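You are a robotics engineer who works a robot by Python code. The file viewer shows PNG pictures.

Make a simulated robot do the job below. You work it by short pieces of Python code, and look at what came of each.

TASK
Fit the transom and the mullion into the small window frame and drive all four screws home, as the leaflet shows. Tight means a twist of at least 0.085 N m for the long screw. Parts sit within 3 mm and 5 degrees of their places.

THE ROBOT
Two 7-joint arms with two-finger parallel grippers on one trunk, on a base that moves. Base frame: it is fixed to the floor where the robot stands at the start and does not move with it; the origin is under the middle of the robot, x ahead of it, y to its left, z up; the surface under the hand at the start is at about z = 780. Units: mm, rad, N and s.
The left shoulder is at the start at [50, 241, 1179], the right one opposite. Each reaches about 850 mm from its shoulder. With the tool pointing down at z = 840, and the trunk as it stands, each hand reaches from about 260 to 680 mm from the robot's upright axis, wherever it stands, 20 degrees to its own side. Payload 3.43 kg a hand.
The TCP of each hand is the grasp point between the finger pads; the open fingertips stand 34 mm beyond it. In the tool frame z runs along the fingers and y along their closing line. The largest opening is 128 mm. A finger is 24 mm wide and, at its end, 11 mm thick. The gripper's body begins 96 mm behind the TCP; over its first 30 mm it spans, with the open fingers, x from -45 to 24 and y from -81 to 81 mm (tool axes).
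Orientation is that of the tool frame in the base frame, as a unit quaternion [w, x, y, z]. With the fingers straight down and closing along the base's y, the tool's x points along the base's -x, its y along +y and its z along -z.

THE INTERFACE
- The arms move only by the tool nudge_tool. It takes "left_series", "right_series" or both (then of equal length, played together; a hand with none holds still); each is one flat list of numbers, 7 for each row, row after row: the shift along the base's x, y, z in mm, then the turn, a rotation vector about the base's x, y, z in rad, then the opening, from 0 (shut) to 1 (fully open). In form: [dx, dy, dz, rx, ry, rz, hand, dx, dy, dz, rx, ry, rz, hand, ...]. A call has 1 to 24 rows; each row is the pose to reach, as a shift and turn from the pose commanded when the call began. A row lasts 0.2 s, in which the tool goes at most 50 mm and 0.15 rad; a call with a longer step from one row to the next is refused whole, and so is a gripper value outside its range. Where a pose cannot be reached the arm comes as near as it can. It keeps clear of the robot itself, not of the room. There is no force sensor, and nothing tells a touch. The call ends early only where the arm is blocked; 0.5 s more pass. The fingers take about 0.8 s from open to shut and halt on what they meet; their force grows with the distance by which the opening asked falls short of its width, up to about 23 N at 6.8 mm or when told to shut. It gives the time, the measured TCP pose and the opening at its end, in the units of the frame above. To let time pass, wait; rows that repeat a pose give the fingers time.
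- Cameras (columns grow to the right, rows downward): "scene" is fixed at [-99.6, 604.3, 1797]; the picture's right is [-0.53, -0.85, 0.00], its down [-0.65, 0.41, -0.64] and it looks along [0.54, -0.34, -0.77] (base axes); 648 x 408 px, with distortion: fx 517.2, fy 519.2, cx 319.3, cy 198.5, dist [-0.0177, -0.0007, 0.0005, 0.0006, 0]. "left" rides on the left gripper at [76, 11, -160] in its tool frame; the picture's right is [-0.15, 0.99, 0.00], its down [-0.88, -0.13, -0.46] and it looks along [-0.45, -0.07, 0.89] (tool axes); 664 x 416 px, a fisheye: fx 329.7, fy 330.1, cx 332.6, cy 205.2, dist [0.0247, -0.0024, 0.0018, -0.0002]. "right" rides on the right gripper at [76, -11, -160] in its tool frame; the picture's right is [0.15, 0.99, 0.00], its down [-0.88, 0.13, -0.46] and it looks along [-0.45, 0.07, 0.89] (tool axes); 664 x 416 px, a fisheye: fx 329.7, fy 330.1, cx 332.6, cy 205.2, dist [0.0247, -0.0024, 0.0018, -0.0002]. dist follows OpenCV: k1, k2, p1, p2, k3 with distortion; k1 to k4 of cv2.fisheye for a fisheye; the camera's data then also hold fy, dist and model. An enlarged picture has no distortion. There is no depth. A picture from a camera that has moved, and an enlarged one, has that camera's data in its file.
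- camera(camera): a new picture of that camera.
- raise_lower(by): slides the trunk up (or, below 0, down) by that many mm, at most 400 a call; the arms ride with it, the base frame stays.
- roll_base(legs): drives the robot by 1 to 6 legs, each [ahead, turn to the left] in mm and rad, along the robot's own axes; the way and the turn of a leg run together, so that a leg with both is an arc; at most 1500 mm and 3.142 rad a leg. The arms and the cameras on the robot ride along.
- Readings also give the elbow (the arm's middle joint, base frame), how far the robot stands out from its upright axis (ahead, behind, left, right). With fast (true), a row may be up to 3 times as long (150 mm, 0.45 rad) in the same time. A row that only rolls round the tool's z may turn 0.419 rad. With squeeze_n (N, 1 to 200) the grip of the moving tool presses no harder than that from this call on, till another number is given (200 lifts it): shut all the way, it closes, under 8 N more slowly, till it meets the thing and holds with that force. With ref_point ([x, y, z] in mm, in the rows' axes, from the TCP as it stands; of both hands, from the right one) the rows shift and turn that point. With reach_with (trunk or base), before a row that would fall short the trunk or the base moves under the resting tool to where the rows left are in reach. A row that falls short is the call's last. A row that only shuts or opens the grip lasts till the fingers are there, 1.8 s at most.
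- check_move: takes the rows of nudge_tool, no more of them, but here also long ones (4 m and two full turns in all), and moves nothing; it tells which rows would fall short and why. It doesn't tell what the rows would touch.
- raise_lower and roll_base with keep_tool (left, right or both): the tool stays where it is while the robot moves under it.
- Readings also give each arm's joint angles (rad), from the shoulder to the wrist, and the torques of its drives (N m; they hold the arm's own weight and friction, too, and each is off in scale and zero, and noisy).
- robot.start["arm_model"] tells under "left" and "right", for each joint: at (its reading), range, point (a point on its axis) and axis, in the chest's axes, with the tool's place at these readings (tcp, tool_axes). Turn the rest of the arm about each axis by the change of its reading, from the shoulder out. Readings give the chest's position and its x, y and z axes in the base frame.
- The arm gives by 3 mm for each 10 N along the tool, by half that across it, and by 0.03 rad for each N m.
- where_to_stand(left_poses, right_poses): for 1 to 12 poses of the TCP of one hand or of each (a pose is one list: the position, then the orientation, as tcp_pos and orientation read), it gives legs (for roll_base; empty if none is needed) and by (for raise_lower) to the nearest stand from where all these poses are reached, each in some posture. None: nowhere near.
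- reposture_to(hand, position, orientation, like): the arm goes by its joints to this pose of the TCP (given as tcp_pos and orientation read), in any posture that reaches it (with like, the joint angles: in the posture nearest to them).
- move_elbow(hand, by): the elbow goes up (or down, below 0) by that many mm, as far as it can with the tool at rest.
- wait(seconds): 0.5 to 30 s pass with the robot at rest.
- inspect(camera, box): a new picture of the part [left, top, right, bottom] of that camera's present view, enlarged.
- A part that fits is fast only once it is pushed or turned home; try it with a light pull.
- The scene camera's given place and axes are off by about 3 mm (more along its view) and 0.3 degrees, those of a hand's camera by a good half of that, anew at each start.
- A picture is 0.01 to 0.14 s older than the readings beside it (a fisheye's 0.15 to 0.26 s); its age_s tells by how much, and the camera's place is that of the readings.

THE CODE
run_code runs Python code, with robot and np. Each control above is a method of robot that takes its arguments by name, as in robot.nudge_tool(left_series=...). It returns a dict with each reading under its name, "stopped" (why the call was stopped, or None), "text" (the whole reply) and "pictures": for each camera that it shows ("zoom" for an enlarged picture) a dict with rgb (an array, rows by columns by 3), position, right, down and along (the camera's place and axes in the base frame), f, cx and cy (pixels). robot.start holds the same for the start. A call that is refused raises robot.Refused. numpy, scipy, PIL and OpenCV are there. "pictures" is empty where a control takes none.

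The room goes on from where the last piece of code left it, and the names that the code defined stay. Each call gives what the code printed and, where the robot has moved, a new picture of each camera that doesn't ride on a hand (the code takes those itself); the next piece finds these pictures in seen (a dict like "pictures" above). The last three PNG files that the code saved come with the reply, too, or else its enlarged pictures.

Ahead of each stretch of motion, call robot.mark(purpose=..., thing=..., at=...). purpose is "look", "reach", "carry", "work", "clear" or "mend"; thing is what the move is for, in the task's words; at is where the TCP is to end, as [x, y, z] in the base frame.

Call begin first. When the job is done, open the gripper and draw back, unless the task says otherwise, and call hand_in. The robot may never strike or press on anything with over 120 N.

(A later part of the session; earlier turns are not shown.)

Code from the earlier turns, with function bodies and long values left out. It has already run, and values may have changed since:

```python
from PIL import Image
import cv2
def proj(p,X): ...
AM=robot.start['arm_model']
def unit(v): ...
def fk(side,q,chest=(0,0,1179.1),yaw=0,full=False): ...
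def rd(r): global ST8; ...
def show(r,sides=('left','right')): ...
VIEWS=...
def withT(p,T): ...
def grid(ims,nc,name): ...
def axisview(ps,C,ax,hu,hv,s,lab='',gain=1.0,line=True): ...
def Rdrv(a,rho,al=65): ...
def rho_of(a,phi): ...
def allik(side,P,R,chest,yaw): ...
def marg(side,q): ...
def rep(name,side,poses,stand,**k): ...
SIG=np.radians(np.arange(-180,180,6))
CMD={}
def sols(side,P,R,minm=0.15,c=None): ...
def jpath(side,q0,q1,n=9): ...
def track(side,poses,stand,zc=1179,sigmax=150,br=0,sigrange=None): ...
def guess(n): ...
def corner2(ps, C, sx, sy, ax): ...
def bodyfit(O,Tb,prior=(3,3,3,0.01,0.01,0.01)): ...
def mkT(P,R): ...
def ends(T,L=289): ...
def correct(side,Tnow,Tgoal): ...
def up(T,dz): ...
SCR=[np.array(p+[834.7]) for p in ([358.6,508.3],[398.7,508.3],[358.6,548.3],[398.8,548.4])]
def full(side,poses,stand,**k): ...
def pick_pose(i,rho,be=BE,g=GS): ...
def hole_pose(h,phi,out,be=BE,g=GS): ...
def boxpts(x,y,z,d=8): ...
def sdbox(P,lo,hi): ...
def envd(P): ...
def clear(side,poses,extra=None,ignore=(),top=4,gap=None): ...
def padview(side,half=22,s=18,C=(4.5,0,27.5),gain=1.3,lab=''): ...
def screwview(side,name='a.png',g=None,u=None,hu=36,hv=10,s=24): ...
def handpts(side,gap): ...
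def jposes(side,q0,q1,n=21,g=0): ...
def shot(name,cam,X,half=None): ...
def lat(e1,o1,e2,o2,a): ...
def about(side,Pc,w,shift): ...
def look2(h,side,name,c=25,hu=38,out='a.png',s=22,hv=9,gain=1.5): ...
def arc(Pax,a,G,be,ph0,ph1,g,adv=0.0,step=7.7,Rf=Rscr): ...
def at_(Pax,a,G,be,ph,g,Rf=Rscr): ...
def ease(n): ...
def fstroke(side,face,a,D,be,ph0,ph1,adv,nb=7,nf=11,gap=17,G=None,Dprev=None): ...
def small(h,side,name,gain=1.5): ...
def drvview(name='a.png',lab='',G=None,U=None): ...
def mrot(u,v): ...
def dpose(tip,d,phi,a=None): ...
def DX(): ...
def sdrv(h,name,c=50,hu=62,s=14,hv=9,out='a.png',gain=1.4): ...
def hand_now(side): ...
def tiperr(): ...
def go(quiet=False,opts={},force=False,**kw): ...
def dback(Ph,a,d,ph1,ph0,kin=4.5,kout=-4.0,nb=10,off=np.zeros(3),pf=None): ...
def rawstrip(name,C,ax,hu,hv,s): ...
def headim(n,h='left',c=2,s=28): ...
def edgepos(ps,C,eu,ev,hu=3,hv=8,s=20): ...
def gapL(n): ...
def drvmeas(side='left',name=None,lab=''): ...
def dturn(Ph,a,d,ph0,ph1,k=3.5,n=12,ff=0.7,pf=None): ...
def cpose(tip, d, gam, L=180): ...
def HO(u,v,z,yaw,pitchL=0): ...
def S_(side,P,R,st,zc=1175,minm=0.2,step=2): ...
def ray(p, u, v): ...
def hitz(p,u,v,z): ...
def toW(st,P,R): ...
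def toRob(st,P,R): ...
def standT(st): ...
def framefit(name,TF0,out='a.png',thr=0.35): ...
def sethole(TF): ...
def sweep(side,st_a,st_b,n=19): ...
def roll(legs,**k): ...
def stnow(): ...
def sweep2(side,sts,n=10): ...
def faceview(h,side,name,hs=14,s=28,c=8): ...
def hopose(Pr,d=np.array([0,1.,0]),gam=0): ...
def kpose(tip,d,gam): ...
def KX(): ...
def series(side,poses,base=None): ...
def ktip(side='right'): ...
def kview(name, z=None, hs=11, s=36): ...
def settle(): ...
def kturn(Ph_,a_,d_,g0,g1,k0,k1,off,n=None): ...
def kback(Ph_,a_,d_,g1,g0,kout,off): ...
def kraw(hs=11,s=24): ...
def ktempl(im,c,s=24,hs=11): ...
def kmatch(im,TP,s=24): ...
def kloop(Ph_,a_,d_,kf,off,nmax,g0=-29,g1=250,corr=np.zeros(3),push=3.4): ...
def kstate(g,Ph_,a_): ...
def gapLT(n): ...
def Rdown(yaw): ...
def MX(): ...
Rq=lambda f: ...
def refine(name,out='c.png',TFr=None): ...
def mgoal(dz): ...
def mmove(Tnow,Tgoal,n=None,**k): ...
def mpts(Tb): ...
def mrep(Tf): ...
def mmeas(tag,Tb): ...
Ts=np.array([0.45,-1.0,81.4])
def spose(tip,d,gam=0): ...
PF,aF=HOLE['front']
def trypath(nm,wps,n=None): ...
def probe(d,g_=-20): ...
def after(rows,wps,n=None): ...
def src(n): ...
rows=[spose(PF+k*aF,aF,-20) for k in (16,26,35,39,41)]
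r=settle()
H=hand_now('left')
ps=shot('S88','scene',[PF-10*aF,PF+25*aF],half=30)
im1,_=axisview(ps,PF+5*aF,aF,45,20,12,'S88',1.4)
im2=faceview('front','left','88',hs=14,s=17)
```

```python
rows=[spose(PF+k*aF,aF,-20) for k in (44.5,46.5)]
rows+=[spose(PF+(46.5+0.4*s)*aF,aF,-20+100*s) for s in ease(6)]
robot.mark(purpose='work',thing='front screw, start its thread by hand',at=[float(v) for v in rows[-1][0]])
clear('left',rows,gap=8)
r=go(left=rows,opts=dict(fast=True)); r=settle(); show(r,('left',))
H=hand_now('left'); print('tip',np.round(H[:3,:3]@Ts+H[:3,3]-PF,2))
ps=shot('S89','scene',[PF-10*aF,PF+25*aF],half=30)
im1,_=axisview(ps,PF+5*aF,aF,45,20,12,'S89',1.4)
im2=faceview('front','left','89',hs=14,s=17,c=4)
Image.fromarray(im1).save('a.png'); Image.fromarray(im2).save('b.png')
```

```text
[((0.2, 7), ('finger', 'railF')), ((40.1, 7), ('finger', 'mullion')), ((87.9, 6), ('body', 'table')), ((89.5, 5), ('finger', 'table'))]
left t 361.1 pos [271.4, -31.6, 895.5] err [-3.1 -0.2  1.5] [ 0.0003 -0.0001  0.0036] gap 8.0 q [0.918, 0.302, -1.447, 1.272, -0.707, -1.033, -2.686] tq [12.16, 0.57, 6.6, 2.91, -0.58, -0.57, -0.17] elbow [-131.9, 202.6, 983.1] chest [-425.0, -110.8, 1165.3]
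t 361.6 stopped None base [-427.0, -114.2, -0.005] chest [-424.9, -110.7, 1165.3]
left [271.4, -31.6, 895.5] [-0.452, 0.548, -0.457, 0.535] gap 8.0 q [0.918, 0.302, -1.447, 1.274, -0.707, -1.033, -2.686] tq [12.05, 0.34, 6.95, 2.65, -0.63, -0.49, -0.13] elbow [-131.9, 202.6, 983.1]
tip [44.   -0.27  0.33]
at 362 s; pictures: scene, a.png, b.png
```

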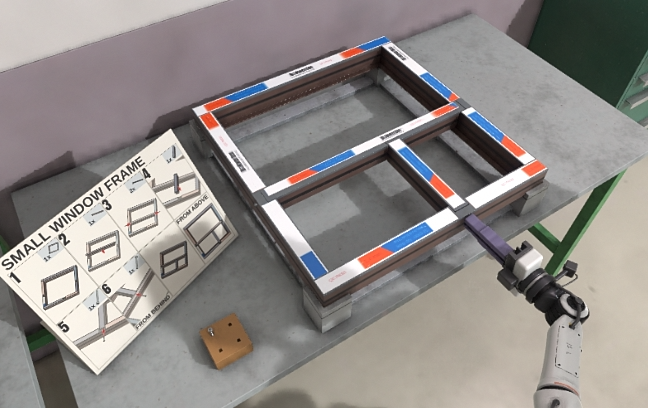

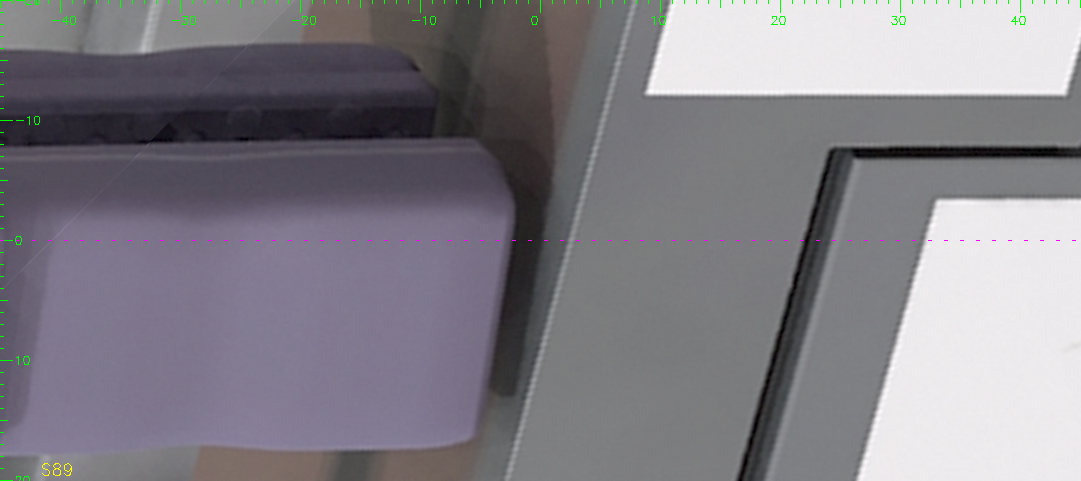

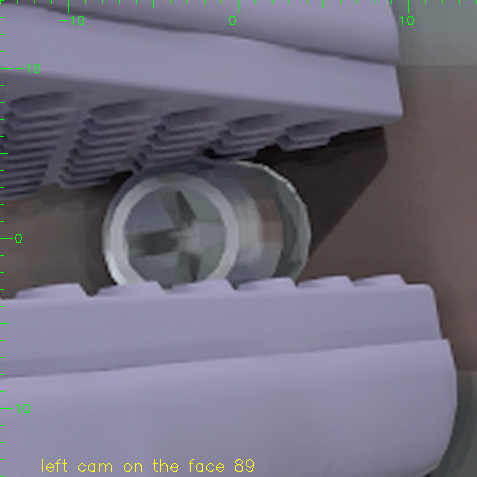

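```python
print(AM['right']['range'],AM['left']['range'])
qR=np.array(ST8['right_joint angles']); st=stnow(); print(st)
Pk=PF-10*aF
for br,gs in ((-1,(-35,250)),(1,(-215,70))):
    poses=[kpose(Pk,aF,g)[:2] for g in np.linspace(gs[0],gs[1],13)]
    for dx in (0,-40,-80):
        rep('front br%d'%br,'right',poses,(st[0]+dx,st[1],st[2]),zc=1166,br=br)
for gam in (-29,-209):
    P,R,_=kpose(PF-60*aF+[0,-10,30],aF,gam)
    print(gam,np.round(P)); 
    for s in S_('right',P,R,st,1166,0.15,2): print('   ',s)
```

```text
[[-1.15192, 2.96706], [-0.40143, 2.56563], [-2.56563, 2.56563], [0.03491, 2.51327], [-2.86234, 2.86234], [-2.00713, 2.00713], [-3.00197, 3.00197]] [[-1.15192, 2.96706], [-0.40143, 2.56563], [-2.56563, 2.56563], [0.03491, 2.51327], [-2.86234, 2.86234], [-2.00713, 2.00713], [-3.00197, 3.00197]]
(np.float64(-424.9), np.float64(-110.7), np.float64(-0.38960529564671487))
front br-1 (np.float64(-424.9), np.float64(-110.7), np.float64(-0.38960529564671487)) margin 0.27 d 494 494 493 ((array([ 0.74, -0.03, -1.56,  1.39, -0.84, -1.44, -2.08]), 126), (array([ 0.48, -0.07, -1.24,  1.39, -1.11, -1.22,  2.73]), 150))
front br-1 (np.float64(-464.9), np.float64(-110.7), np.float64(-0.38960529564671487)) margin 0.23 d 516 516 516 ((array([ 0.83, -0.05, -1.57,  1.27, -0.77, -1.37, -2.01]), 120), (array([ 0.53, -0.12, -1.17,  1.27, -1.11, -1.12,  2.77]), 150))
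front br-1 (np.float64(-504.9), np.float64(-110.7), np.float64(-0.38960529564671487)) margin 0.18 d 540 540 540 ((array([ 0.91, -0.1 , -1.6 ,  1.11, -0.7 , -1.29, -1.93]), 114), (array([ 0.59, -0.17, -1.1 ,  1.11, -1.13, -1.02,  2.82]), 150))
front br1 (np.float64(-424.9), np.float64(-110.7), np.float64(-0.38960529564671487)) margin 0.26 d 494 494 494 ((array([ 0.74, -0.03, -1.55,  1.39,  2.31,  1.46, -2.08]), 126), (array([ 0.48, -0.07, -1.24,  1.39,  2.01,  1.23,  2.74]), 150))
front br1 (np.float64(-464.9), np.float64(-110.7), np.float64(-0.38960529564671487)) margin 0.23 d 516 516 516 ((array([ 0.83, -0.05, -1.57,  1.27,  2.39,  1.39, -2.01]), 120), (array([ 0.53, -0.12, -1.17,  1.26,  2.01,  1.13,  2.78]), 150))
front br1 (np.float64(-504.9), np.float64(-110.7), np.float64(-0.38960529564671487)) margin 0.17 d 540 540 540 ((array([ 0.91, -0.1 , -1.6 ,  1.11,  2.46,  1.3 , -1.93]), 114), (array([ 0.59, -0.17, -1.1 ,  1.11,  1.99,  1.04,  2.83]), 150))
-29 [ 68. -40. 925.]
    ([0.11, -0.16, -0.98, 1.64, 1.74, 0.99, 0.76], 0.24, -180)
    ([-0.02, -0.25, -0.86, 1.64, 1.61, 0.84, 0.74], 0.15, -168)
    ([0.97, -0.01, -1.84, 1.64, 2.54, 1.77, 1.24], 0.24, 108)
    ([0.82, 0.02, -1.69, 1.64, 2.38, 1.67, 1.12], 0.34, 120)
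    ([0.67, 0.03, -1.54, 1.64, 2.24, 1.55, 1.01], 0.43, 132)
    ([0.52, 0.01, -1.39, 1.64, 2.11, 1.43, 0.93], 0.41, 144)
    ([0.38, -0.03, -1.25, 1.64, 1.98, 1.29, 0.85], 0.38, 156)
    ([0.24, -0.08, -1.11, 1.64, 1.86, 1.14, 0.8], 0.32, 168)
    ([0.11, -0.16, -0.98, 1.64, -1.4, -0.99, -2.39], 0.24, -180)
    ([-0.02, -0.25, -0.86, 1.64, -1.53, -0.84, -2.41], 0.15, -168)
    ([1.04, -0.03, -1.91, 1.64, -0.51, -1.81, -1.83], 0.2, 102)
    ([0.9, 0.01, -1.76, 1.64, -0.68, -1.72, -1.96], 0.29, 114)
    ([0.75, 0.03, -1.61, 1.64, -0.83, -1.61, -2.08], 0.39, 126)
    ([0.6, 0.02, -1.46, 1.64, -0.97, -1.49, -2.17], 0.42, 138)
    ([0.45, -0.0, -1.32, 1.64, -1.1, -1.36, -2.25], 0.4, 150)
    ([0.31, -0.05, -1.18, 1.64, -1.22, -1.22, -2.32], 0.35, 162)
    ([0.17, -0.12, -1.04, 1.64, -1.34, -1.07, -2.37], 0.28, 174)
-209 [ 68. -44. 922.]
    ([0.11, -0.16, -0.98, 1.64, 1.75, 1.01, -2.39], 0.24, -180)
    ([-0.02, -0.25, -0.86, 1.64, 1.62, 0.86, -2.41], 0.15, -168)
    ([0.97, -0.01, -1.84, 1.64, 2.56, 1.78, -1.9], 0.23, 108)
    ([0.82, 0.02, -1.69, 1.64, 2.4, 1.69, -2.02], 0.32, 120)
    ([0.67, 0.03, -1.54, 1.64, 2.25, 1.57, -2.13], 0.43, 132)
    ([0.52, 0.01, -1.39, 1.64, 2.12, 1.45, -2.22], 0.41, 144)
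    ([0.38, -0.03, -1.25, 1.64, 1.99, 1.31, -2.29], 0.38, 156)
    ([0.24, -0.08, -1.11, 1.64, 1.87, 1.16, -2.35], 0.32, 168)
    ([0.11, -0.16, -0.98, 1.64, -1.4, -1.01, 0.75], 0.24, -180)
    ([-0.02, -0.25, -0.86, 1.64, -1.52, -0.86, 0.73], 0.15, -168)
    ([1.04, -0.03, -1.91, 1.64, -0.5, -1.82, 1.31], 0.18, 102)
    ([0.9, 0.01, -1.76, 1.64, -0.67, -1.74, 1.18], 0.27, 114)
    ([0.75, 0.03, -1.61, 1.64, -0.82, -1.63, 1.06], 0.38, 126)
    ([0.6, 0.02, -1.46, 1.64, -0.96, -1.51, 0.97], 0.42, 138)
    ([0.45, -0.0, -1.32, 1.64, -1.09, -1.38, 0.88], 0.4, 150)
    ([0.31, -0.05, -1.18, 1.64, -1.21, -1.24, 0.82], 0.35, 162)
    ([0.17, -0.12, -1.04, 1.64, -1.33, -1.09, 0.77], 0.28, 174)
at 362 s; pictures: none, as the robot has not moved
```

```python
for q1 in ([0.67,0.03,-1.54,1.64,2.25,1.57,-2.13],[0.6,0.02,-1.46,1.64,-0.97,-1.49,-2.17]):
    print(q1); jpath('right',qR,q1,9); clear('right',jposes('right',qR,q1),KX(),gap=29)
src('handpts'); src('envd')
stB=(21,-115,0)
G3=np.array([-9,0,28.])
for al in (65,80):
  for yaw in (0,20,40,60):
    rho=-np.array([np.cos(np.radians(yaw)),np.sin(np.radians(yaw)),0]); R=Rdrv([0,0,-1],rho,al); P=SCR[3]-R@G3
    ss=S_('left',P,R,stB,1166,0.25,3); print(al,yaw,np.round(P),len(ss),[s for s in ss if s[0][5]<0][:4])
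```

```text
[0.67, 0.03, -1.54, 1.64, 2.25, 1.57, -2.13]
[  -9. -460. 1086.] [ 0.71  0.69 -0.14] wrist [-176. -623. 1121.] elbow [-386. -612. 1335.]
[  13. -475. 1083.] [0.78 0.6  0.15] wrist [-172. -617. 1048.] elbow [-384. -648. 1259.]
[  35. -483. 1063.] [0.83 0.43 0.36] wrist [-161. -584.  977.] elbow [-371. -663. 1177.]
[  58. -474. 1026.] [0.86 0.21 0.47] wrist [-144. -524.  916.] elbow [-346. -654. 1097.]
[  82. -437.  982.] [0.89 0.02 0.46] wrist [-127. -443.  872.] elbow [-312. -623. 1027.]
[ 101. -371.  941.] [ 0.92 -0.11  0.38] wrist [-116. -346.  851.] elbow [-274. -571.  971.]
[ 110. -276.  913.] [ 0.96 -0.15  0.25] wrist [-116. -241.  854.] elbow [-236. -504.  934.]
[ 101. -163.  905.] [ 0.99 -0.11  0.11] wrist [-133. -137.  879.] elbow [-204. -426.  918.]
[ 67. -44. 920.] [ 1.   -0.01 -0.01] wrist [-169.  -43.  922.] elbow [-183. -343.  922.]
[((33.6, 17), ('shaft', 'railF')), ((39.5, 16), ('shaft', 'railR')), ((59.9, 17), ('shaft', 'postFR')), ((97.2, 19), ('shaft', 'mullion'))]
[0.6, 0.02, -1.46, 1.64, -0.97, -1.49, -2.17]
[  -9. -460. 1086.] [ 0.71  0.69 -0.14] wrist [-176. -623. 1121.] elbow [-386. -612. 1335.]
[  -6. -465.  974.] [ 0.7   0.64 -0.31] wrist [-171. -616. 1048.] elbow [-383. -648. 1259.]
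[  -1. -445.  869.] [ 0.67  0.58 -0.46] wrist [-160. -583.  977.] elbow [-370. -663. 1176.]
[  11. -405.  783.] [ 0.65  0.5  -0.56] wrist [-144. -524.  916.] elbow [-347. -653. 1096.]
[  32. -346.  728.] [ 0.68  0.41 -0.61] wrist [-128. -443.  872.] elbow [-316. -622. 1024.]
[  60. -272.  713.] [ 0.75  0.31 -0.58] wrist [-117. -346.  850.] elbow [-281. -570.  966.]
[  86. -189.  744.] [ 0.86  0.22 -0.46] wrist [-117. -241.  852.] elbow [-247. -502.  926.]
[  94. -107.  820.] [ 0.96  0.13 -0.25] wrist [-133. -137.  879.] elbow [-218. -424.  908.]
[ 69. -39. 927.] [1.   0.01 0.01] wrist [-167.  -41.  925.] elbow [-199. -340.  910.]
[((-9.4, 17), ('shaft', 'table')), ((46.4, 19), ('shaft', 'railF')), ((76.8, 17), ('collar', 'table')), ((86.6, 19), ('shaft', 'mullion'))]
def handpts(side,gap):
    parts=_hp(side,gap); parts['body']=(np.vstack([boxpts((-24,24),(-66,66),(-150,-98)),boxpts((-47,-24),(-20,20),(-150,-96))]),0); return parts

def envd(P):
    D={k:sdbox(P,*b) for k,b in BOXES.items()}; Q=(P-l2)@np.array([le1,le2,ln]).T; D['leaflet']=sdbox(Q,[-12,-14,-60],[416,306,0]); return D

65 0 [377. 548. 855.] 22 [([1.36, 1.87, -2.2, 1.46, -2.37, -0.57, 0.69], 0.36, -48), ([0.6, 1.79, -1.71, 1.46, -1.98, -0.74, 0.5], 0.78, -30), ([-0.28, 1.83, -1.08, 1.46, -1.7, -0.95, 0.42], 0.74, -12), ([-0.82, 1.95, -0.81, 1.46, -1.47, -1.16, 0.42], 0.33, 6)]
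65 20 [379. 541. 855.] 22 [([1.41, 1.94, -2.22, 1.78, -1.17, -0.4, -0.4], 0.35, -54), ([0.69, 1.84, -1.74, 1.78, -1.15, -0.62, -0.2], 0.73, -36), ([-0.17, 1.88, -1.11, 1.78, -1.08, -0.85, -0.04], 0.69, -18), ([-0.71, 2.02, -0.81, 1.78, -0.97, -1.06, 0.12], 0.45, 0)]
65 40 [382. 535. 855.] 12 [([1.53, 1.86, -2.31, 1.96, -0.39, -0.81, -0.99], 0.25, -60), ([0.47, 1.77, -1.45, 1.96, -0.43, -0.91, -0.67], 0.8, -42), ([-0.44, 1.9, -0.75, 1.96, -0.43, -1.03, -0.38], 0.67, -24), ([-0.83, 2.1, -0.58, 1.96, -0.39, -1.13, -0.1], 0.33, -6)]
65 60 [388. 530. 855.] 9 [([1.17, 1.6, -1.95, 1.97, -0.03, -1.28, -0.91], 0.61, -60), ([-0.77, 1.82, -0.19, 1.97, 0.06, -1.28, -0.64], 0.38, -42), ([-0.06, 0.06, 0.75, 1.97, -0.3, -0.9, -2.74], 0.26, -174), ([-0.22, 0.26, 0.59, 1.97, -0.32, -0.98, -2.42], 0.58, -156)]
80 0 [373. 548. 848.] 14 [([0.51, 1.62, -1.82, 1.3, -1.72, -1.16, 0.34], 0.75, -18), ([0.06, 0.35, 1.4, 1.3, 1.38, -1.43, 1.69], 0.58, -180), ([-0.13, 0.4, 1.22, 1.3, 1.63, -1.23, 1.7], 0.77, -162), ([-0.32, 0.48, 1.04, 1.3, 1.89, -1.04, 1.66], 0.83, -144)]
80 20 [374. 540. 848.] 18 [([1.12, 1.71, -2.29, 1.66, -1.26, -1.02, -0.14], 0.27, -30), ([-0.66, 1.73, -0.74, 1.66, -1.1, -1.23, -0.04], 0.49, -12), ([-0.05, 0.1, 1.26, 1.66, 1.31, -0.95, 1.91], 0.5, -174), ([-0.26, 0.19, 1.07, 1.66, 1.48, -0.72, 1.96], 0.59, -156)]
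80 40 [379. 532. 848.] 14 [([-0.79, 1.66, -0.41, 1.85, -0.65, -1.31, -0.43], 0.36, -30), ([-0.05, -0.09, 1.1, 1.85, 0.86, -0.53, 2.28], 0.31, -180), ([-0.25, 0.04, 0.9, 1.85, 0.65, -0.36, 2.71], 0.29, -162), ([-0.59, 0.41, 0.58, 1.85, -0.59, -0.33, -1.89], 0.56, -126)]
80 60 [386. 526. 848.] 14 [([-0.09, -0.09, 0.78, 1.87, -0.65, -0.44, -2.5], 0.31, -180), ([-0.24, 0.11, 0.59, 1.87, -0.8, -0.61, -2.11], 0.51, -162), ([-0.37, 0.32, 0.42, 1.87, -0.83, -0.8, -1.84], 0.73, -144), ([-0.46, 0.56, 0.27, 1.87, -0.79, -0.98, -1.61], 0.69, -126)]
at 362 s; pictures: none, as the robot has not moved
```

```python
PB=np.array([609.6,-30.8,893.4]); aB=np.array([-1,-0.0012,0.])
for al in (55,65,75):
    poses=[at_(PB-8*aB,aB,np.array([-12,0,30.]),al,ph,0,Rdrv)[:2] for ph in np.linspace(-60,60,9)]
    for st_ in ((27,-115,-30),(27,-115,-45),(27,-115,-60),(27,-115,-75)):
        for br in (-1,1): rep('al%d br%d'%(al,br),'left',poses,st_,zc=1166,br=br)
print(rho_of(aB,60))
```

```text
al55 br-1 (27, -115, -30) margin None d 674 674 674 
al55 br1 (27, -115, -30) margin None d 674 674 674 
al55 br-1 (27, -115, -45) margin None d 618 618 618 
al55 br1 (27, -115, -45) margin None d 618 618 618 
al55 br-1 (27, -115, -60) margin -0.24 d 573 577 577 ((array([ 0.95,  0.32,  1.1 ,  0.84, -1.74, -2.24,  3.14]), 138), (array([ 1.4 ,  1.05,  2.31,  0.8 , -1.78, -2.24,  2.05]), 60))
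al55 br1 (27, -115, -60) margin 0.12 d 573 577 577 ((array([1.56, 0.42, 2.36, 0.84, 0.14, 1.81, 0.47]), 48), (array([ 2.57,  1.47,  2.45,  0.8 ,  0.27,  1.86, -0.7 ]), -18))
al55 br-1 (27, -115, -75) margin -0.12 d 546 591 591 ((array([ 0.91,  0.48,  1.51,  1.07, -1.99, -2.01,  3.  ]), 126), (array([ 1.72,  1.61,  2.49,  0.65, -2.28, -2.13,  2.12]), 30))
al55 br1 (27, -115, -75) margin -0.12 d 546 591 591 ((array([1.54, 0.64, 2.19, 1.07, 0.25, 1.64, 0.31]), 60), (array([ 1.72,  1.61,  2.49,  0.65,  0.86,  2.13, -1.02]), 30))
al65 br-1 (27, -115, -30) margin None d 647 647 647 
al65 br1 (27, -115, -30) margin None d 647 647 647 
al65 br-1 (27, -115, -45) margin -0.1 d 589 589 552 ((array([ 1.58,  0.51, -2.54,  0.67,  2.04, -2.07, -2.18]), -36), (array([-0.03,  1.12,  0.27,  1.02,  2.14, -1.83, -3.1 ]), -114))
al65 br1 (27, -115, -45) margin 0.1 d 589 589 552 ((array([1.53, 0.08, 2.34, 0.67, 0.13, 1.86, 0.53]), 48), (array([ 1.8 ,  0.82,  2.47,  1.02,  1.11,  1.89, -0.98]), 30))
al65 br-1 (27, -115, -60) margin -0.05 d 542 547 547 ((array([ 0.95,  0.14,  1.15,  1.09, -1.89, -2.04,  3.04]), 132), (array([ 1.73,  1.08,  2.21,  1.06, -1.91, -2.05,  1.98]), 48))
al65 br1 (27, -115, -60) margin 0.26 d 542 547 547 ((array([1.57, 0.2 , 2.16, 1.09, 0.27, 1.6 , 0.37]), 60), (array([ 2.54,  1.29,  2.09,  1.06,  0.67,  1.75, -0.94]), 6))
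al65 br-1 (27, -115, -75) margin -0.05 d 511 564 564 ((array([ 0.85,  0.33,  1.41,  1.29, -1.92, -1.9 ,  2.9 ]), 132), (array([ 2.73,  1.5 ,  1.28,  0.92, -2.07, -2.06,  1.97]), 42))
al65 br1 (27, -115, -75) margin -0.05 d 511 564 564 ((array([1.43, 0.4 , 1.97, 1.29, 0.5 , 1.47, 0.12]), 78), (array([ 2.73,  1.5 ,  1.28,  0.92,  1.07,  2.06, -1.17]), 42))
al75 br-1 (27, -115, -30) margin None d 617 617 617 
al75 br1 (27, -115, -30) margin None d 617 617 617 
al75 br-1 (27, -115, -45) margin -0.09 d 558 558 516 ((array([ 1.69,  0.57, -2.5 ,  0.97,  1.91, -1.98, -2.03]), -42), (array([-0.05,  0.82,  0.76,  1.27,  1.74, -1.93, -2.9 ]), -144))
al75 br1 (27, -115, -45) margin 0.21 d 558 558 516 ((array([ 1.6 , -0.12,  2.25,  0.97,  0.17,  1.6 ,  0.48]), 54), (array([ 1.94,  0.79,  2.35,  1.27,  1.19,  1.76, -1.1 ]), 30))
al75 br-1 (27, -115, -60) margin 0.04 d 508 513 513 ((array([ 0.85,  0.02,  1.04,  1.31, -1.83, -1.95,  2.95]), 138), (array([ 1.87,  1.05,  2.07,  1.28, -1.84, -1.96,  1.88]), 48))
al75 br1 (27, -115, -60) margin 0.33 d 508 513 513 ((array([1.58, 0.01, 2.08, 1.31, 0.33, 1.39, 0.31]), 66), (array([ 2.51,  1.18,  1.92,  1.28,  0.92,  1.68, -1.12]), 18))
al75 br-1 (27, -115, -75) margin 0.03 d 474 535 535 ((array([ 0.77,  0.2 ,  1.31,  1.5 , -1.83, -1.82,  2.82]), 138), (array([ 2.94,  1.42,  1.07,  1.14, -2.  , -1.96,  1.87]), 42))
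al75 br1 (27, -115, -75) margin 0.03 d 474 535 535 ((array([1.4 , 0.23, 1.9 , 1.5 , 0.6 , 1.29, 0.04]), 84), (array([ 2.94,  1.42,  1.07,  1.14,  1.14,  1.96, -1.27]), 42))
[-0.001  0.866  0.5  ]
at 362 s; pictures: none, as the robot has not moved
```

```python
for zc in (1166,1225):
  for al in (65,75):
    for ph in ((-60,60),(-45,70),(-30,70)):
      poses=[at_(PB-8*aB,aB,np.array([-12,0,30.]),al,p,0,Rdrv)[:2] for p in np.linspace(ph[0],ph[1],8)]
      for st_ in ((27,-115,-60),(27,-60,-60),(27,-170,-60),(27,-115,-75)):
        m,D,p=track('left',poses,st_,zc=zc,br=1,sigrange=(-100,30))
        if m is not None and m>0.15: print(zc,al,ph,st_,round(m,2),max(D),p[0],p[-1])
```

```text
1166 75 (-30, 70) (27, -115, -60) 0.22 534 (array([2.15, 0.3 , 2.33, 1.59, 0.11, 1.05, 0.22]), 30) (array([ 2.58,  1.34,  1.94,  1.15,  0.9 ,  1.78, -1.12]), 12)
1166 75 (-30, 70) (27, -60, -60) 0.15 512 (array([2.1 , 0.23, 2.4 , 1.5 , 0.15, 1.14, 0.3 ]), 30) (array([ 2.75,  1.29,  1.98,  1.29,  0.82,  1.6 , -1.07]), 0)
1225 75 (-30, 70) (27, -170, -60) 0.17 584 (array([2.05, 0.45, 2.35, 1.59, 0.09, 0.88, 0.19]), 30) (array([ 2.32,  1.68,  2.4 ,  0.73,  0.67,  1.84, -1.  ]), 0)
at 362 s; pictures: none, as the robot has not moved
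```

```python
def lst(side,P,R,st,zc=1166,minm=0.1,br=None,step=1):
    for q,m,sg in sols(side,P,R,minm,(np.array([st[0],st[1],zc]),np.radians(st[2])))[::step]:
        if br is None or q[5]*br>0:
            pts=fk(side,q,np.array([st[0],st[1],zc]),np.radians(st[2]),True)[2]; print('    ',np.round(q,2),round(float(m),2),round(sg),'elbow',np.round(pts[3]),'wrist',np.round(pts[5]))
for ph in (-50,0,50):
    print('phi',ph); P,R,_=at_(PB-8*aB,aB,np.array([-12,0,30.]),70,ph,0,Rdrv); lst('left',P,R,(27,-115,-60),step=2)
```

```text
.] wrist [ 720. -219. 1051.]
     [-1.    2.35 -0.09  1.32 -0.83  1.59  1.  ] 0.15 -18 elbow [ 549.  -95. 1266.] wrist [ 720. -219. 1051.]
     [-1.04  2.1   0.27  1.32  2.   -1.8  -2.  ] 0.11 -42 elbow [ 565.  -35. 1231.] wrist [ 720. -219. 1051.]
     [-1.    2.23  0.07  1.32  2.15 -1.69 -2.06] 0.15 -30 elbow [ 558.  -63. 1252.] wrist [ 720. -219. 1051.]
     [-1.    2.35 -0.09  1.32  2.31 -1.59 -2.14] 0.15 -18 elbow [ 549.  -95. 1266.] wrist [ 720. -219. 1051.]
     [ 1.88  0.28  2.41  1.32 -0.02  1.35  0.48] 0.15 36 elbow [ 488. -235. 1242.] wrist [ 720. -219. 1051.]
     [1.79 0.19 2.27 1.32 0.18 1.36 0.34] 0.3 48 elbow [ 473. -258. 1219.] wrist [ 720. -219. 1051.]
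     [1.69 0.12 2.11 1.32 0.37 1.39 0.21] 0.45 60 elbow [ 459. -275. 1191.] wrist [ 720. -219. 1051.]
     [1.57 0.06 1.96 1.32 0.55 1.45 0.1 ] 0.46 72 elbow [ 447. -286. 1159.] wrist [ 720. -219. 1051.]
     [ 1.45  0.02  1.79  1.32  0.72  1.53 -0.01] 0.42 84 elbow [ 437. -290. 1125.] wrist [ 720. -219. 1051.]
     [ 1.33  0.01  1.63  1.32  0.89  1.62 -0.1 ] 0.39 96 elbow [ 430. -287. 1090.] wrist [ 720. -219. 1051.]
     [ 1.2   0.01  1.46  1.32  1.04  1.73 -0.17] 0.28 108 elbow [ 425. -277. 1056.] wrist [ 720. -219. 1051.]
     [ 1.08  0.03  1.3   1.32  1.19  1.84 -0.23] 0.16 120 elbow [ 424. -261. 1024.] wrist [ 720. -219. 1051.]
     [ 1.02  0.05  1.22  1.32 -1.87 -1.91  2.89] 0.1 126 elbow [ 424. -251. 1010.] wrist [ 720. -219. 1052.]
phi 0
     [ 1.99  1.86 -1.94  1.57 -1.43  1.85  0.82] 0.16 -96 elbow [ 493.  166. 1131.] wrist [ 720.  -31. 1139.]
     [ 1.45  1.83 -1.57  1.57 -1.29  1.7   0.79] 0.3 -84 elbow [ 495.  166. 1173.] wrist [ 720.  -31. 1139.]
     [ 0.91  1.86 -1.2   1.57 -1.15  1.56  0.74] 0.45 -72 elbow [ 498.  158. 1214.] wrist [ 720.  -31. 1139.]
     [ 0.5   1.93 -0.96  1.57 -1.    1.43  0.67] 0.58 -60 elbow [ 500.  140. 1253.] wrist [ 720.  -31. 1139.]
     [ 0.21  2.02 -0.84  1.57 -0.83  1.31  0.57] 0.55 -48 elbow [ 502.  116. 1287.] wrist [ 720.  -31. 1139.]
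     [-0.01  2.12 -0.8   1.57 -0.65  1.21  0.46] 0.45 -36 elbow [ 505.   84. 1315.] wrist [ 720.  -31. 1139.]
     [-0.2   2.22 -0.79  1.57 -0.45  1.13  0.32] 0.35 -24 elbow [ 506.   48. 1336.] wrist [ 720.  -31. 1139.]
     [-0.36  2.32 -0.82  1.57 -0.23  1.08  0.16] 0.24 -12 elbow [ 508.    8. 1349.] wrist [ 720.  -31. 1139.]
     [-0.51  2.42 -0.86  1.57 -0.01  1.06 -0.01] 0.15 0 elbow [ 509.  -34. 1353.] wrist [ 720.  -31. 1139.]
     [ 1.99  1.86 -1.94  1.57  1.71 -1.85 -2.32] 0.16 -96 elbow [ 493.  166. 1131.] wrist [ 720.  -31. 1139.]
     [ 1.45  1.83 -1.57  1.57  1.85 -1.7  -2.35] 0.3 -84 elbow [ 495.  166. 1173.] wrist [ 720.  -31. 1139.]
     [ 0.91  1.86 -1.2   1.57  1.99 -1.56 -2.4 ] 0.45 -72 elbow [ 498.  158. 1214.] wrist [ 720.  -31. 1139.]
     [ 0.5   1.93 -0.96  1.57  2.14 -1.43 -2.48] 0.53 -60 elbow [ 500.  140. 1253.] wrist [ 720.  -31. 1139.]
     [ 0.21  2.02 -0.84  1.57  2.31 -1.31 -2.57] 0.43 -48 elbow [ 502.  116. 1287.] wrist [ 720.  -31. 1139.]
     [-0.01  2.12 -0.8   1.57  2.49 -1.21 -2.68] 0.32 -36 elbow [ 505.   84. 1315.] wrist [ 720.  -31. 1139.]
     [-0.2   2.22 -0.79  1.57  2.69 -1.13 -2.82] 0.17 -24 elbow [ 506.   48. 1336.] wrist [ 720.  -31. 1139.]
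     [ 2.78  0.82  2.32  1.57 -0.23  1.08  0.16] 0.19 -12 elbow [ 508.    8. 1349.] wrist [ 720.  -31. 1139.]
     [ 2.63  0.72  2.28  1.57 -0.01  1.06 -0.01] 0.29 0 elbow [ 509.  -34. 1353.] wrist [ 720.  -31. 1139.]
     [ 2.48  0.63  2.22  1.57  0.22  1.08 -0.18] 0.35 12 elbow [ 509.  -76. 1349.] wrist [ 720.  -31. 1139.]
     [ 2.34  0.55  2.15  1.57  0.44  1.13 -0.34] 0.42 24 elbow [ 509. -116. 1336.] wrist [ 720.  -31. 1139.]
     [ 2.2   0.47  2.07  1.57  0.64  1.2  -0.48] 0.5 36 elbow [ 508. -152. 1315.] wrist [ 720.  -31. 1139.]
     [ 2.05  0.41  1.98  1.57  0.83  1.3  -0.6 ] 0.59 48 elbow [ 507. -184. 1287.] wrist [ 720.  -31. 1139.]
     [ 1.9   0.36  1.88  1.57  0.99  1.42 -0.69] 0.58 60 elbow [ 505. -208. 1253.] wrist [ 720.  -31. 1139.]
     [ 1.75  0.32  1.78  1.57  1.14  1.55 -0.76] 0.45 72 elbow [ 503. -226. 1214.] wrist [ 720.  -31. 1139.]
     [ 1.6   0.3   1.68  1.57  1.29  1.7  -0.82] 0.31 84 elbow [ 501. -234. 1173.] wrist [ 720.  -31. 1139.]
     [ 1.45  0.29  1.57  1.57  1.43  1.84 -0.85] 0.16 96 elbow [ 499. -234. 1131.] wrist [ 720.  -31. 1139.]
     [ 2.27  0.51  2.11  1.57 -2.6  -1.16  2.73] 0.26 30 elbow [ 509. -135. 1326.] wrist [ 720.  -31. 1139.]
     [ 2.12  0.44  2.02  1.57 -2.41 -1.25  2.6 ] 0.4 42 elbow [ 508. -169. 1302.] wrist [ 720.  -31. 1139.]
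     [ 1.98  0.38  1.93  1.57 -2.23 -1.36  2.49] 0.51 54 elbow [ 506. -197. 1271.] wrist [ 720.  -31. 1139.]
     [ 1.83  0.34  1.83  1.57 -2.07 -1.49  2.41] 0.52 66 elbow [ 504. -218. 1234.] wrist [ 720.  -31. 1139.]
     [ 1.68  0.31  1.73  1.57 -1.93 -1.62  2.35] 0.38 78 elbow [ 502. -231. 1194.] wrist [ 720.  -31. 1139.]
     [ 1.53  0.29  1.62  1.57 -1.79 -1.77  2.31] 0.24 90 elbow [ 500. -235. 1152.] wrist [ 720.  -31. 1139.]
phi 50
     [ 2.41  2.25 -1.98  1.29 -1.2   1.87  0.2 ] 0.14 -120 elbow [ 421.  188. 1026.] wrist [ 719.  158. 1051.]
     [ 2.22  2.2  -2.01  1.29 -1.04  1.75  0.15] 0.25 -108 elbow [ 422.  204. 1057.] wrist [ 719.  158. 1051.]
     [ 2.03  2.15 -2.01  1.29 -0.89  1.65  0.07] 0.36 -96 elbow [ 427.  214. 1090.] wrist [ 719.  158. 1051.]
     [ 1.81  2.1  -2.    1.29 -0.72  1.56 -0.01] 0.45 -84 elbow [ 434.  217. 1124.] wrist [ 719.  158. 1051.]
     [ 1.58  2.05 -1.96  1.29 -0.55  1.48 -0.12] 0.52 -72 elbow [ 444.  213. 1158.] wrist [ 719.  158. 1051.]
     [ 1.31  2.   -1.89  1.29 -0.37  1.42 -0.23] 0.56 -60 elbow [ 456.  203. 1189.] wrist [ 719.  158. 1051.]
     [ 1.02  1.97 -1.79  1.29 -0.19  1.39 -0.36] 0.59 -48 elbow [ 470.  186. 1217.] wrist [ 719.  158. 1052.]
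     [ 0.69  1.95 -1.66  1.29  0.    1.38 -0.49] 0.61 -36 elbow [ 485.  165. 1239.] wrist [ 720.  158. 1052.]
     [ 0.36  1.95 -1.52  1.29  0.19  1.39 -0.62] 0.62 -24 elbow [ 500.  138. 1256.] wrist [ 720.  158. 1052.]
     [ 0.03  1.96 -1.38  1.29  0.38  1.42 -0.74] 0.58 -12 elbow [ 516.  109. 1267.] wrist [ 720.  158. 1052.]
     [-0.27  1.99 -1.27  1.29  0.56  1.48 -0.85] 0.52 0 elbow [ 530.   77. 1271.] wrist [ 720.  158. 1051.]
     [-0.55  2.04 -1.2   1.29  0.73  1.56 -0.96] 0.45 12 elbow [ 543.   45. 1267.] wrist [ 720.  158. 1051.]
     [-0.79  2.08 -1.15  1.29  0.89  1.65 -1.04] 0.35 24 elbow [ 554.   13. 1256.] wrist [ 720.  158. 1051.]
     [-1.01  2.14 -1.13  1.29  1.05  1.76 -1.12] 0.14 36 elbow [ 562.  -16. 1239.] wrist [ 720.  158. 1051.]
     [-0.12  1.98 -1.32  1.29 -2.67 -1.45  2.34] 0.19 -6 elbow [ 523.   93. 1270.] wrist [ 720.  158. 1052.]
     [-0.41  2.01 -1.23  1.29 -2.5  -1.52  2.23] 0.37 6 elbow [ 537.   61. 1270.] wrist [ 720.  158. 1052.]
     [-0.67  2.06 -1.17  1.29 -2.33 -1.6   2.14] 0.4 18 elbow [ 549.   29. 1263.] wrist [ 720.  158. 1052.]
     [-0.9   2.11 -1.14  1.29 -2.17 -1.7   2.06] 0.25 30 elbow [ 558.   -2. 1249.] wrist [ 720.  158. 1052.]
     [-0.73  0.89  1.16  1.29 -1.2   1.87  0.2 ] 0.14 -120 elbow [ 422.  188. 1026.] wrist [ 720.  158. 1051.]
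     [-0.92  0.94  1.14  1.29 -1.04  1.75  0.15] 0.23 -108 elbow [ 423.  204. 1057.] wrist [ 720.  158. 1051.]
     [ 2.73  1.13  1.91  1.29  0.65  1.52 -0.91] 0.24 6 elbow [ 537.   61. 1270.] wrist [ 720.  158. 1051.]
     [ 2.47  1.08  1.97  1.29  0.81  1.6  -1.  ] 0.4 18 elbow [ 549.   29. 1263.] wrist [ 720.  158. 1051.]
     [ 2.24  1.03  2.    1.29  0.97  1.7  -1.08] 0.3 30 elbow [ 558.   -2. 1249.] wrist [ 720.  158. 1051.]
     [ 2.03  0.98  2.01  1.29  1.13  1.81 -1.15] 0.19 42 elbow [ 565.  -30. 1229.] wrist [ 720.  158. 1051.]
     [ 2.73  1.13  1.91  1.29 -2.5  -1.52  2.23] 0.24 6 elbow [ 537.   61. 1270.] wrist [ 720.  158. 1051.]
     [ 2.47  1.08  1.97  1.29 -2.33 -1.6   2.14] 0.4 18 elbow [ 549.   29. 1263.] wrist [ 720.  158. 1052.]
     [ 2.24  1.03  2.    1.29 -2.17 -1.7   2.06] 0.3 30 elbow [ 558.   -2. 1249.] wrist [ 720.  158. 1052.]
     [ 2.03  0.98  2.01  1.29 -2.01 -1.81  1.99] 0.19 42 elbow [ 565.  -30. 1229.] wrist [ 720.  158. 1052.]
at 362 s; pictures: none, as the robot has not moved
```

```python
def track2(side,poses,stand,zc=1166,cond=None):
    Q=[];D=[]
    for P,R in poses:
        q,d=allik(side,P,R,np.array([stand[0],stand[1],zc]),np.radians(stand[2])); D.append(round(d))
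        if q is None: return None,D,None
        Q.append(q.reshape(-1,7))
    f=lambda q:np.where(cond(q),marg(side,q),-9)
    best=f(Q[0]); back=[]
    for i in range(1,len(Q)):
        dist=np.abs(Q[i][:,None]-Q[i-1][None]).max(-1); sc=np.where(dist<0.6,best[None]-0.01*dist,-9); j=sc.argmax(1); back.append(j)
        best=np.minimum(sc.max(1),f(Q[i]))
    k=best.argmax(); path=[k]
    for j in back[::-1]: path.append(j[path[-1]])
    path=path[::-1]
    return best.max(),D,[(np.round(Q[i][k],2),int(round(np.degrees(SIG[k%len(SIG)])))) for i,k in enumerate(path)]
wing=lambda q:(q[:,1]>1.68)&(q[:,5]>0)
inw=lambda q:(q[:,1]<1.45)&(q[:,5]>0)&(q[:,2]>0)
outw=lambda q:(q[:,1]<1.45)&(q[:,5]>0)&(q[:,2]<0)
GE2=np.array([-12,0,30.]); G4=np.array([0,0,24.])
pf=[at_(PB-8*aB,aB,GE2,68,p,0,Rdrv)[:2] for p in np.linspace(-55,65,9)]
pdv=[at_(PB-165*aB,aB,G4,88,p,0,Rdrv)[:2] for p in np.linspace(-50,62,9)]
for nm,cond in (('wing',wing),('inward',inw),('outward',outw)):
  for zc in (1166,1100):
    print(nm,zc,'psi -40 -50 -60 -70 -80')
    for by in (-40,-80,-120,-160,-200):
        row=[]
        for ps_ in (-40,-50,-60,-70,-80):
            m1,D1,_=track2('left',pf,(27,by,ps_),zc,cond); m2,D2,_=track2('left',pdv,(27,by,ps_),zc,cond)
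            row.append('%5s/%5s'%tuple('  .  ' if m is None or m<-1 else '%5.2f'%m for m in (m1,m2)))
        print('%5d'%by,'  '.join(row))
```

```text
wing 1166 psi -40 -50 -60 -70 -80
  -40   .  /  .    -0.33/  .    -0.15/-0.31   0.05/-0.08   0.28/ 0.33
  -80 -0.47/  .    -0.22/  .    -0.06/-0.19   0.19/ 0.05   0.24/ 0.31
 -120 -0.33/  .    -0.15/-0.32   0.02/-0.10   0.28/ 0.21   0.14/  .  
 -160 -0.24/  .    -0.08/-0.84   0.12/  .     0.14/  .    -0.06/  .  
 -200 -0.28/  .    -0.02/  .     0.09/  .    -0.06/  .      .  /  .  
wing 1100 psi -40 -50 -60 -70 -80
  -40   .  /  .    -0.16/  .     0.05/-0.11   0.20/ 0.16   0.18/ 0.32
  -80 -0.29/  .    -0.06/-0.26   0.13/ 0.01   0.25/ 0.32   0.17/ 0.30
 -120 -0.18/  .     0.02/-0.12   0.18/ 0.12   0.26/ 0.37   0.13/  .  
 -160 -0.10/-0.31   0.10/-0.03   0.23/ 0.24   0.13/  .    -0.03/  .  
 -200 -0.03/  .     0.15/  .     0.11/  .    -0.03/  .      .  /  .  
inward 1166 psi -40 -50 -60 -70 -80
  -40   .  /  .     0.12/  .     0.32/ 0.22   0.23/ 0.35  -0.12/-0.17
  -80  0.01/  .     0.13/  .     0.32/ 0.18   0.13/ 0.12  -0.24/-0.04
 -120  0.05/  .     0.09/ 0.13   0.23/ 0.08  -0.07/-0.17  -0.24/  .  
 -160  0.00/  .     0.06/ 0.10   0.13/  .    -0.24/  .    -0.24/  .  
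 -200 -0.06/  .    -0.04/  .    -0.12/  .    -0.23/  .      .  /  .  
inward 1100 psi -40 -50 -60 -70 -80
  -40   .  /  .     0.11/  .     0.29/ 0.41   0.17/ 0.26  -0.04/ 0.02
  -80  0.02/  .     0.23/ 0.25   0.25/ 0.38   0.06/ 0.15  -0.19/-0.18
 -120  0.08/  .     0.26/ 0.20   0.14/ 0.30  -0.04/-0.11  -0.40/  .  
 -160  0.07/ 0.14   0.23/ 0.14   0.06/ 0.19  -0.15/  .    -0.39/  .  
 -200  0.02/  .     0.13/  .    -0.06/  .    -0.39/  .      .  /  .  
outward 1166 psi -40 -50 -60 -70 -80
  -40   .  /  .      .  /  .      .  /  .      .  /  .      .  /  .  
  -80 -0.10/  .      .  /  .      .  /  .      .  /  .      .  /  .  
 -120 -0.02/  .      .  /  .      .  /  .      .  /  .      .  /  .  
 -160 -0.00/  .      .  /  .      .  /  .      .  /  .      .  /  .  
 -200  0.01/  .      .  /  .      .  /  .      .  /  .      .  /  .  
outward 1100 psi -40 -50 -60 -70 -80
  -40   .  /  .      .  /  .      .  /  .      .  /  .      .  /  .  
  -80 -0.14/  .      .  /  .      .  /  .      .  /  .      .  /  .  
 -120 -0.09/  .      .  /  .      .  /  .      .  /  .      .  /  .  
 -160   .  / 0.13    .  /  .      .  /  .      .  /  .      .  /  .  
 -200   .  /  .      .  /  .      .  /  .      .  /  .      .  /  .
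at 362 s; pictures: none, as the robot has not moved
```

```python
AL3=68; G3=np.array([-9,0,28.])
def pick3(yaw,al=AL3,G=None):
    G=G3 if G is None else G
    rho=-np.array([np.cos(np.radians(yaw)),np.sin(np.radians(yaw)),0]); R=Rdrv([0,0,-1],rho,al); return SCR[3]-R@G,R
Pw,Rw,_=spose(PF-10*aF,aF,80)
qw=[s for s in sols('left',Pw,Rw,0.1)]; qL=np.array(ST8['left_joint angles']); qw=min(qw,key=lambda s:np.abs(s[0]-qL).max())[0]; print('withdrawn',np.round(Pw),np.round(qw,2))
for yaw in (20,30):
    P,R=pick3(yaw); Ppre=P-45*R[:,2]+[0,0,45]; Pp,Rp=toW(stnow(),*toRob((24,-113,0),Ppre,R)); print('yaw',yaw,'pre',np.round(Ppre),'park',np.round(Pp))
    c=[s for s in sols('left',Pp,Rp,0.3) if s[0][1]>1.6 and s[0][5]<0]
    for s in c: print('   ',np.round(s[0],2),round(s[1],2),round(s[2]))
    q1=min(c,key=lambda s:abs(s[0][0]-0.8))[0]; jpath('left',qw,q1,9)
    J=jposes('left',qw,q1,21); A,B=J[0][0],J[-1][0]; u=unit(B-A); print('bulge',max(np.linalg.norm((p[0]-A)-u*((p[0]-A)@u)) for p in J),'sink',min(A[2],B[2])-min(p[0][2] for p in J)); clear('left',J,gap=22)
```

```text
withdrawn [218. -31. 894.] [ 0.73  0.37 -1.29  1.51 -0.81 -1.09 -2.84]
yaw 20 pre [338. 526. 915.] park [-106.  527.  915.]
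    [ 1.49  2.25 -2.11  1.99 -1.18 -0.23 -0.55] 0.32 -66
    [ 1.36  2.21 -2.07  1.99 -1.24 -0.31 -0.43] 0.36 -60
    [ 1.23  2.17 -2.03  1.99 -1.26 -0.39 -0.35] 0.4 -54
    [ 1.09  2.13 -1.96  1.99 -1.26 -0.48 -0.28] 0.44 -48
    [ 0.93  2.1  -1.89  1.99 -1.26 -0.56 -0.23] 0.47 -42
    [ 0.76  2.08 -1.8   1.99 -1.24 -0.65 -0.18] 0.49 -36
    [ 0.58  2.06 -1.7   1.99 -1.22 -0.73 -0.13] 0.5 -30
    [ 0.4   2.05 -1.6   1.99 -1.2  -0.82 -0.09] 0.51 -24
    [ 0.21  2.06 -1.49  1.99 -1.17 -0.9  -0.04] 0.51 -18
    [ 0.03  2.07 -1.39  1.99 -1.14 -0.98  0.  ] 0.5 -12
    [-0.14  2.09 -1.3   1.99 -1.11 -1.06  0.05] 0.48 -6
    [-0.31  2.11 -1.22  1.99 -1.08 -1.14  0.09] 0.45 0
    [-0.46  2.15 -1.15  1.99 -1.04 -1.22  0.14] 0.42 6
    [-0.6   2.18 -1.09  1.99 -1.   -1.29  0.19] 0.38 12
    [-0.72  2.23 -1.05  1.99 -0.96 -1.37  0.24] 0.34 18
[217. -31. 894.] [ 1.    0.   -0.02] wrist [-18. -32. 899.] elbow [-171.  222.  948.]
[213.  48. 879.] [ 1. -0.  0.] wrist [-23.  48. 878.] elbow [-188.  283.  968.]
[198. 128. 867.] [ 1.   -0.01 -0.  ] wrist [-38. 129. 868.] elbow [-214.  336.  996.]
[173. 207. 861.] [ 1.   -0.   -0.04] wrist [-63. 207. 869.] elbow [-247.  381. 1032.]
[136. 284. 859.] [ 1.    0.02 -0.09] wrist [-99. 280. 881.] elbow [-286.  414. 1074.]
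[ 89. 357. 864.] [ 0.98  0.06 -0.16] wrist [-144.  343.  902.] elbow [-330.  434. 1120.]
[ 32. 423. 875.] [ 0.96  0.12 -0.24] wrist [-196.  394.  931.] elbow [-376.  441. 1167.]
[-34. 481. 892.] [ 0.93  0.21 -0.31] wrist [-253.  431.  966.] elbow [-422.  433. 1214.]
[-106.  526.  915.] [ 0.87  0.31 -0.37] wrist [-312.  453. 1004.] elbow [-467.  411. 1259.]
bulge 98.61882712986575 sink 35.09825359798242
[((57.1, 0), ('finger', 'railF')), ((64.5, 6), ('finger', 'table')), ((84.8, 8), ('finger', 'postFL')), ((97.1, 0), ('finger', 'mullion'))]
yaw 30 pre [343. 516. 915.] park [-102.  516.  915.]
    [ 1.6   2.25 -2.18  2.13 -0.46 -0.46 -1.25] 0.31 -72
    [ 1.47  2.2  -2.14  2.13 -0.57 -0.5  -1.07] 0.36 -66
    [ 1.34  2.16 -2.08  2.13 -0.65 -0.55 -0.92] 0.41 -60
    [ 1.19  2.11 -2.    2.13 -0.71 -0.61 -0.79] 0.45 -54
    [ 1.02  2.08 -1.91  2.13 -0.76 -0.68 -0.68] 0.49 -48
    [ 0.84  2.05 -1.81  2.13 -0.79 -0.74 -0.58] 0.51 -42
    [ 0.65  2.04 -1.69  2.13 -0.8  -0.81 -0.48] 0.53 -36
    [ 0.44  2.03 -1.56  2.13 -0.81 -0.87 -0.4 ] 0.53 -30
    [ 0.24  2.04 -1.44  2.13 -0.81 -0.94 -0.32] 0.53 -24
    [ 0.05  2.06 -1.32  2.13 -0.81 -1.01 -0.24] 0.51 -18
    [-0.13  2.08 -1.21  2.13 -0.8  -1.08 -0.16] 0.48 -12
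    [-0.29  2.12 -1.13  2.13 -0.78 -1.14 -0.09] 0.45 -6
    [-0.44  2.16 -1.06  2.13 -0.76 -1.21 -0.02] 0.4 0
    [-0.57  2.21 -1.    2.13 -0.74 -1.27  0.05] 0.36 6
    [-0.7   2.26 -0.96  2.13 -0.71 -1.33  0.12] 0.31 12
[217. -31. 894.] [ 1.    0.   -0.02] wrist [-18. -32. 899.] elbow [-171.  222.  948.]
[213.  46. 878.] [ 1.    0.01 -0.03] wrist [-23.  44. 885.] elbow [-186.  282.  969.]
[198. 125. 866.] [ 1.    0.02 -0.06] wrist [-37. 119. 880.] elbow [-210.  335.  999.]
[173. 204. 860.] [ 0.99  0.05 -0.1 ] wrist [-62. 191. 884.] elbow [-242.  379. 1034.]
[137. 282. 859.] [ 0.98  0.11 -0.16] wrist [-95. 257. 897.] elbow [-281.  413. 1075.]
[ 90. 355. 865.] [ 0.96  0.17 -0.22] wrist [-137.  314.  917.] elbow [-325.  433. 1119.]
[ 33. 420. 877.] [ 0.92  0.26 -0.28] wrist [-185.  359.  943.] elbow [-372.  441. 1163.]
[-31. 475. 894.] [ 0.87  0.36 -0.33] wrist [-237.  390.  973.] elbow [-421.  434. 1207.]
[-102.  516.  915.] [ 0.81  0.46 -0.37] wrist [-292.  408. 1004.] elbow [-469.  414. 1247.]
bulge 98.94599277382528 sink 35.6528718561251
[((57.1, 0), ('finger', 'railF')), ((62.2, 5), ('finger', 'table')), ((85.5, 8), ('finger', 'postFL')), ((97.1, 0), ('finger', 'mullion'))]
at 362 s; pictures: none, as the robot has not moved
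```

```python
p=robot.camera(camera='right')['pictures']['right']; im=p['rgb'].copy(); VIEWS['Rx']=dict(cam='right',p=p,ps=[p],st=dict(ST8)); guess('Rx'); pc=withT(p,VIEWS['Rx']['T'])
for X in ([-106,527,915],[-99,604,0],[-99,604,400],[-99,604,1300]):
    u,v=proj(pc,np.array(X,float)); print(u,v); cv2.drawMarker(im,(int(u),int(v)),(255,0,255),cv2.MARKER_CROSS,10,1)
Image.fromarray(cv2.resize(im,None,fx=2,fy=2,interpolation=cv2.INTER_CUBIC)).save('a.png')
```

```text
68.0227032853964 92.88521828238848
125.26099908643317 284.3034806830995
100.00870505814004 216.50840677988393
59.21971347675566 -36.67704586381967
at 362 s; pictures: a.png
```

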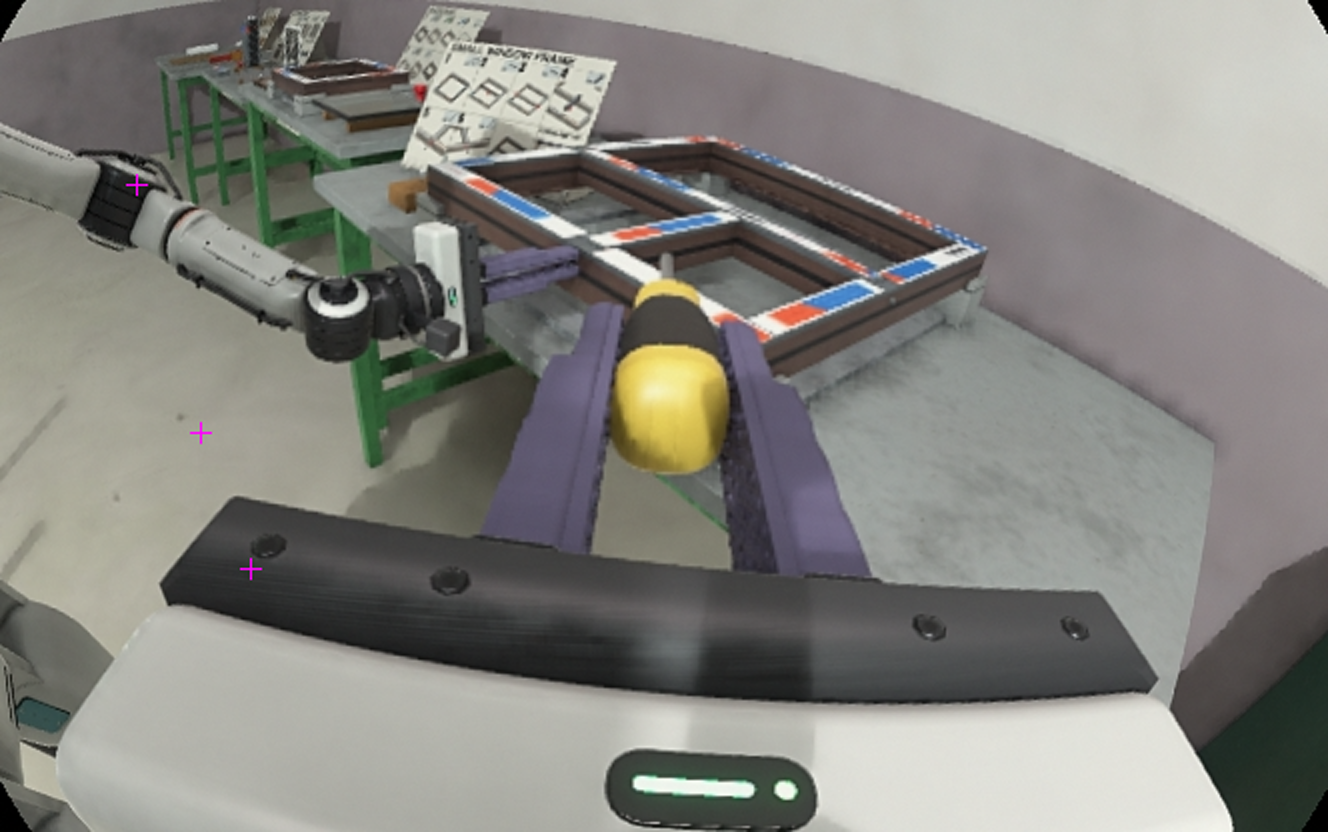

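```python
P,R,_=CMD['left']; o=22/128
rows=[(P,R,o)]+[(P-k*aF,R,o) for k in (10,34,55)]
robot.mark(purpose='clear',thing='front screw',at=[float(v) for v in rows[-1][0]])
r=go(left=rows)
ps=shot('S90','scene',[PF-10*aF,PF+25*aF],half=30)
im1,_=axisview(ps,PF+5*aF,aF,45,20,12,'S90',1.4); Image.fromarray(im1).save('a.png')
P3,R3=pick3(22); Ppre=P3-45*R3[:,2]+[0,0,50]; Pp,Rp=toW(stnow(),*toRob((24,-113,0),Ppre,R3))
c=[s for s in sols('left',Pp,Rp,0.3) if s[0][1]>1.6 and s[0][5]<0]; q1=min(c,key=lambda s:abs(s[0][0]-0.75))[0]; print(np.round(q1,2))
qw=np.array(ST8['left_joint angles']); clear('left',jposes('left',qw,q1,21),gap=22)
```

```text
left t 363.3 pos [218.2, -30.9, 893.9] err [-1.3  0.5 -0.1] [ 0.0003 -0.0023  0.0018] gap 22.3 q [0.85, 0.391, -1.463, 1.51, -0.724, -1.171, -2.751] tq [10.28, -0.71, 6.49, 4.22, -1.01, -0.53, -0.09] elbow [-146.5, 229.4, 974.8] chest [-423.7, -110.2, 1165.5]
[ 0.73  2.09 -1.77  2.03 -1.14 -0.66 -0.25]
[((56.9, 0), ('finger', 'railF')), ((58.0, 5), ('finger', 'table')), ((82.2, 7), ('finger', 'postFL')), ((96.9, 0), ('finger', 'mullion'))]
at 363 s; pictures: scene, a.png
```

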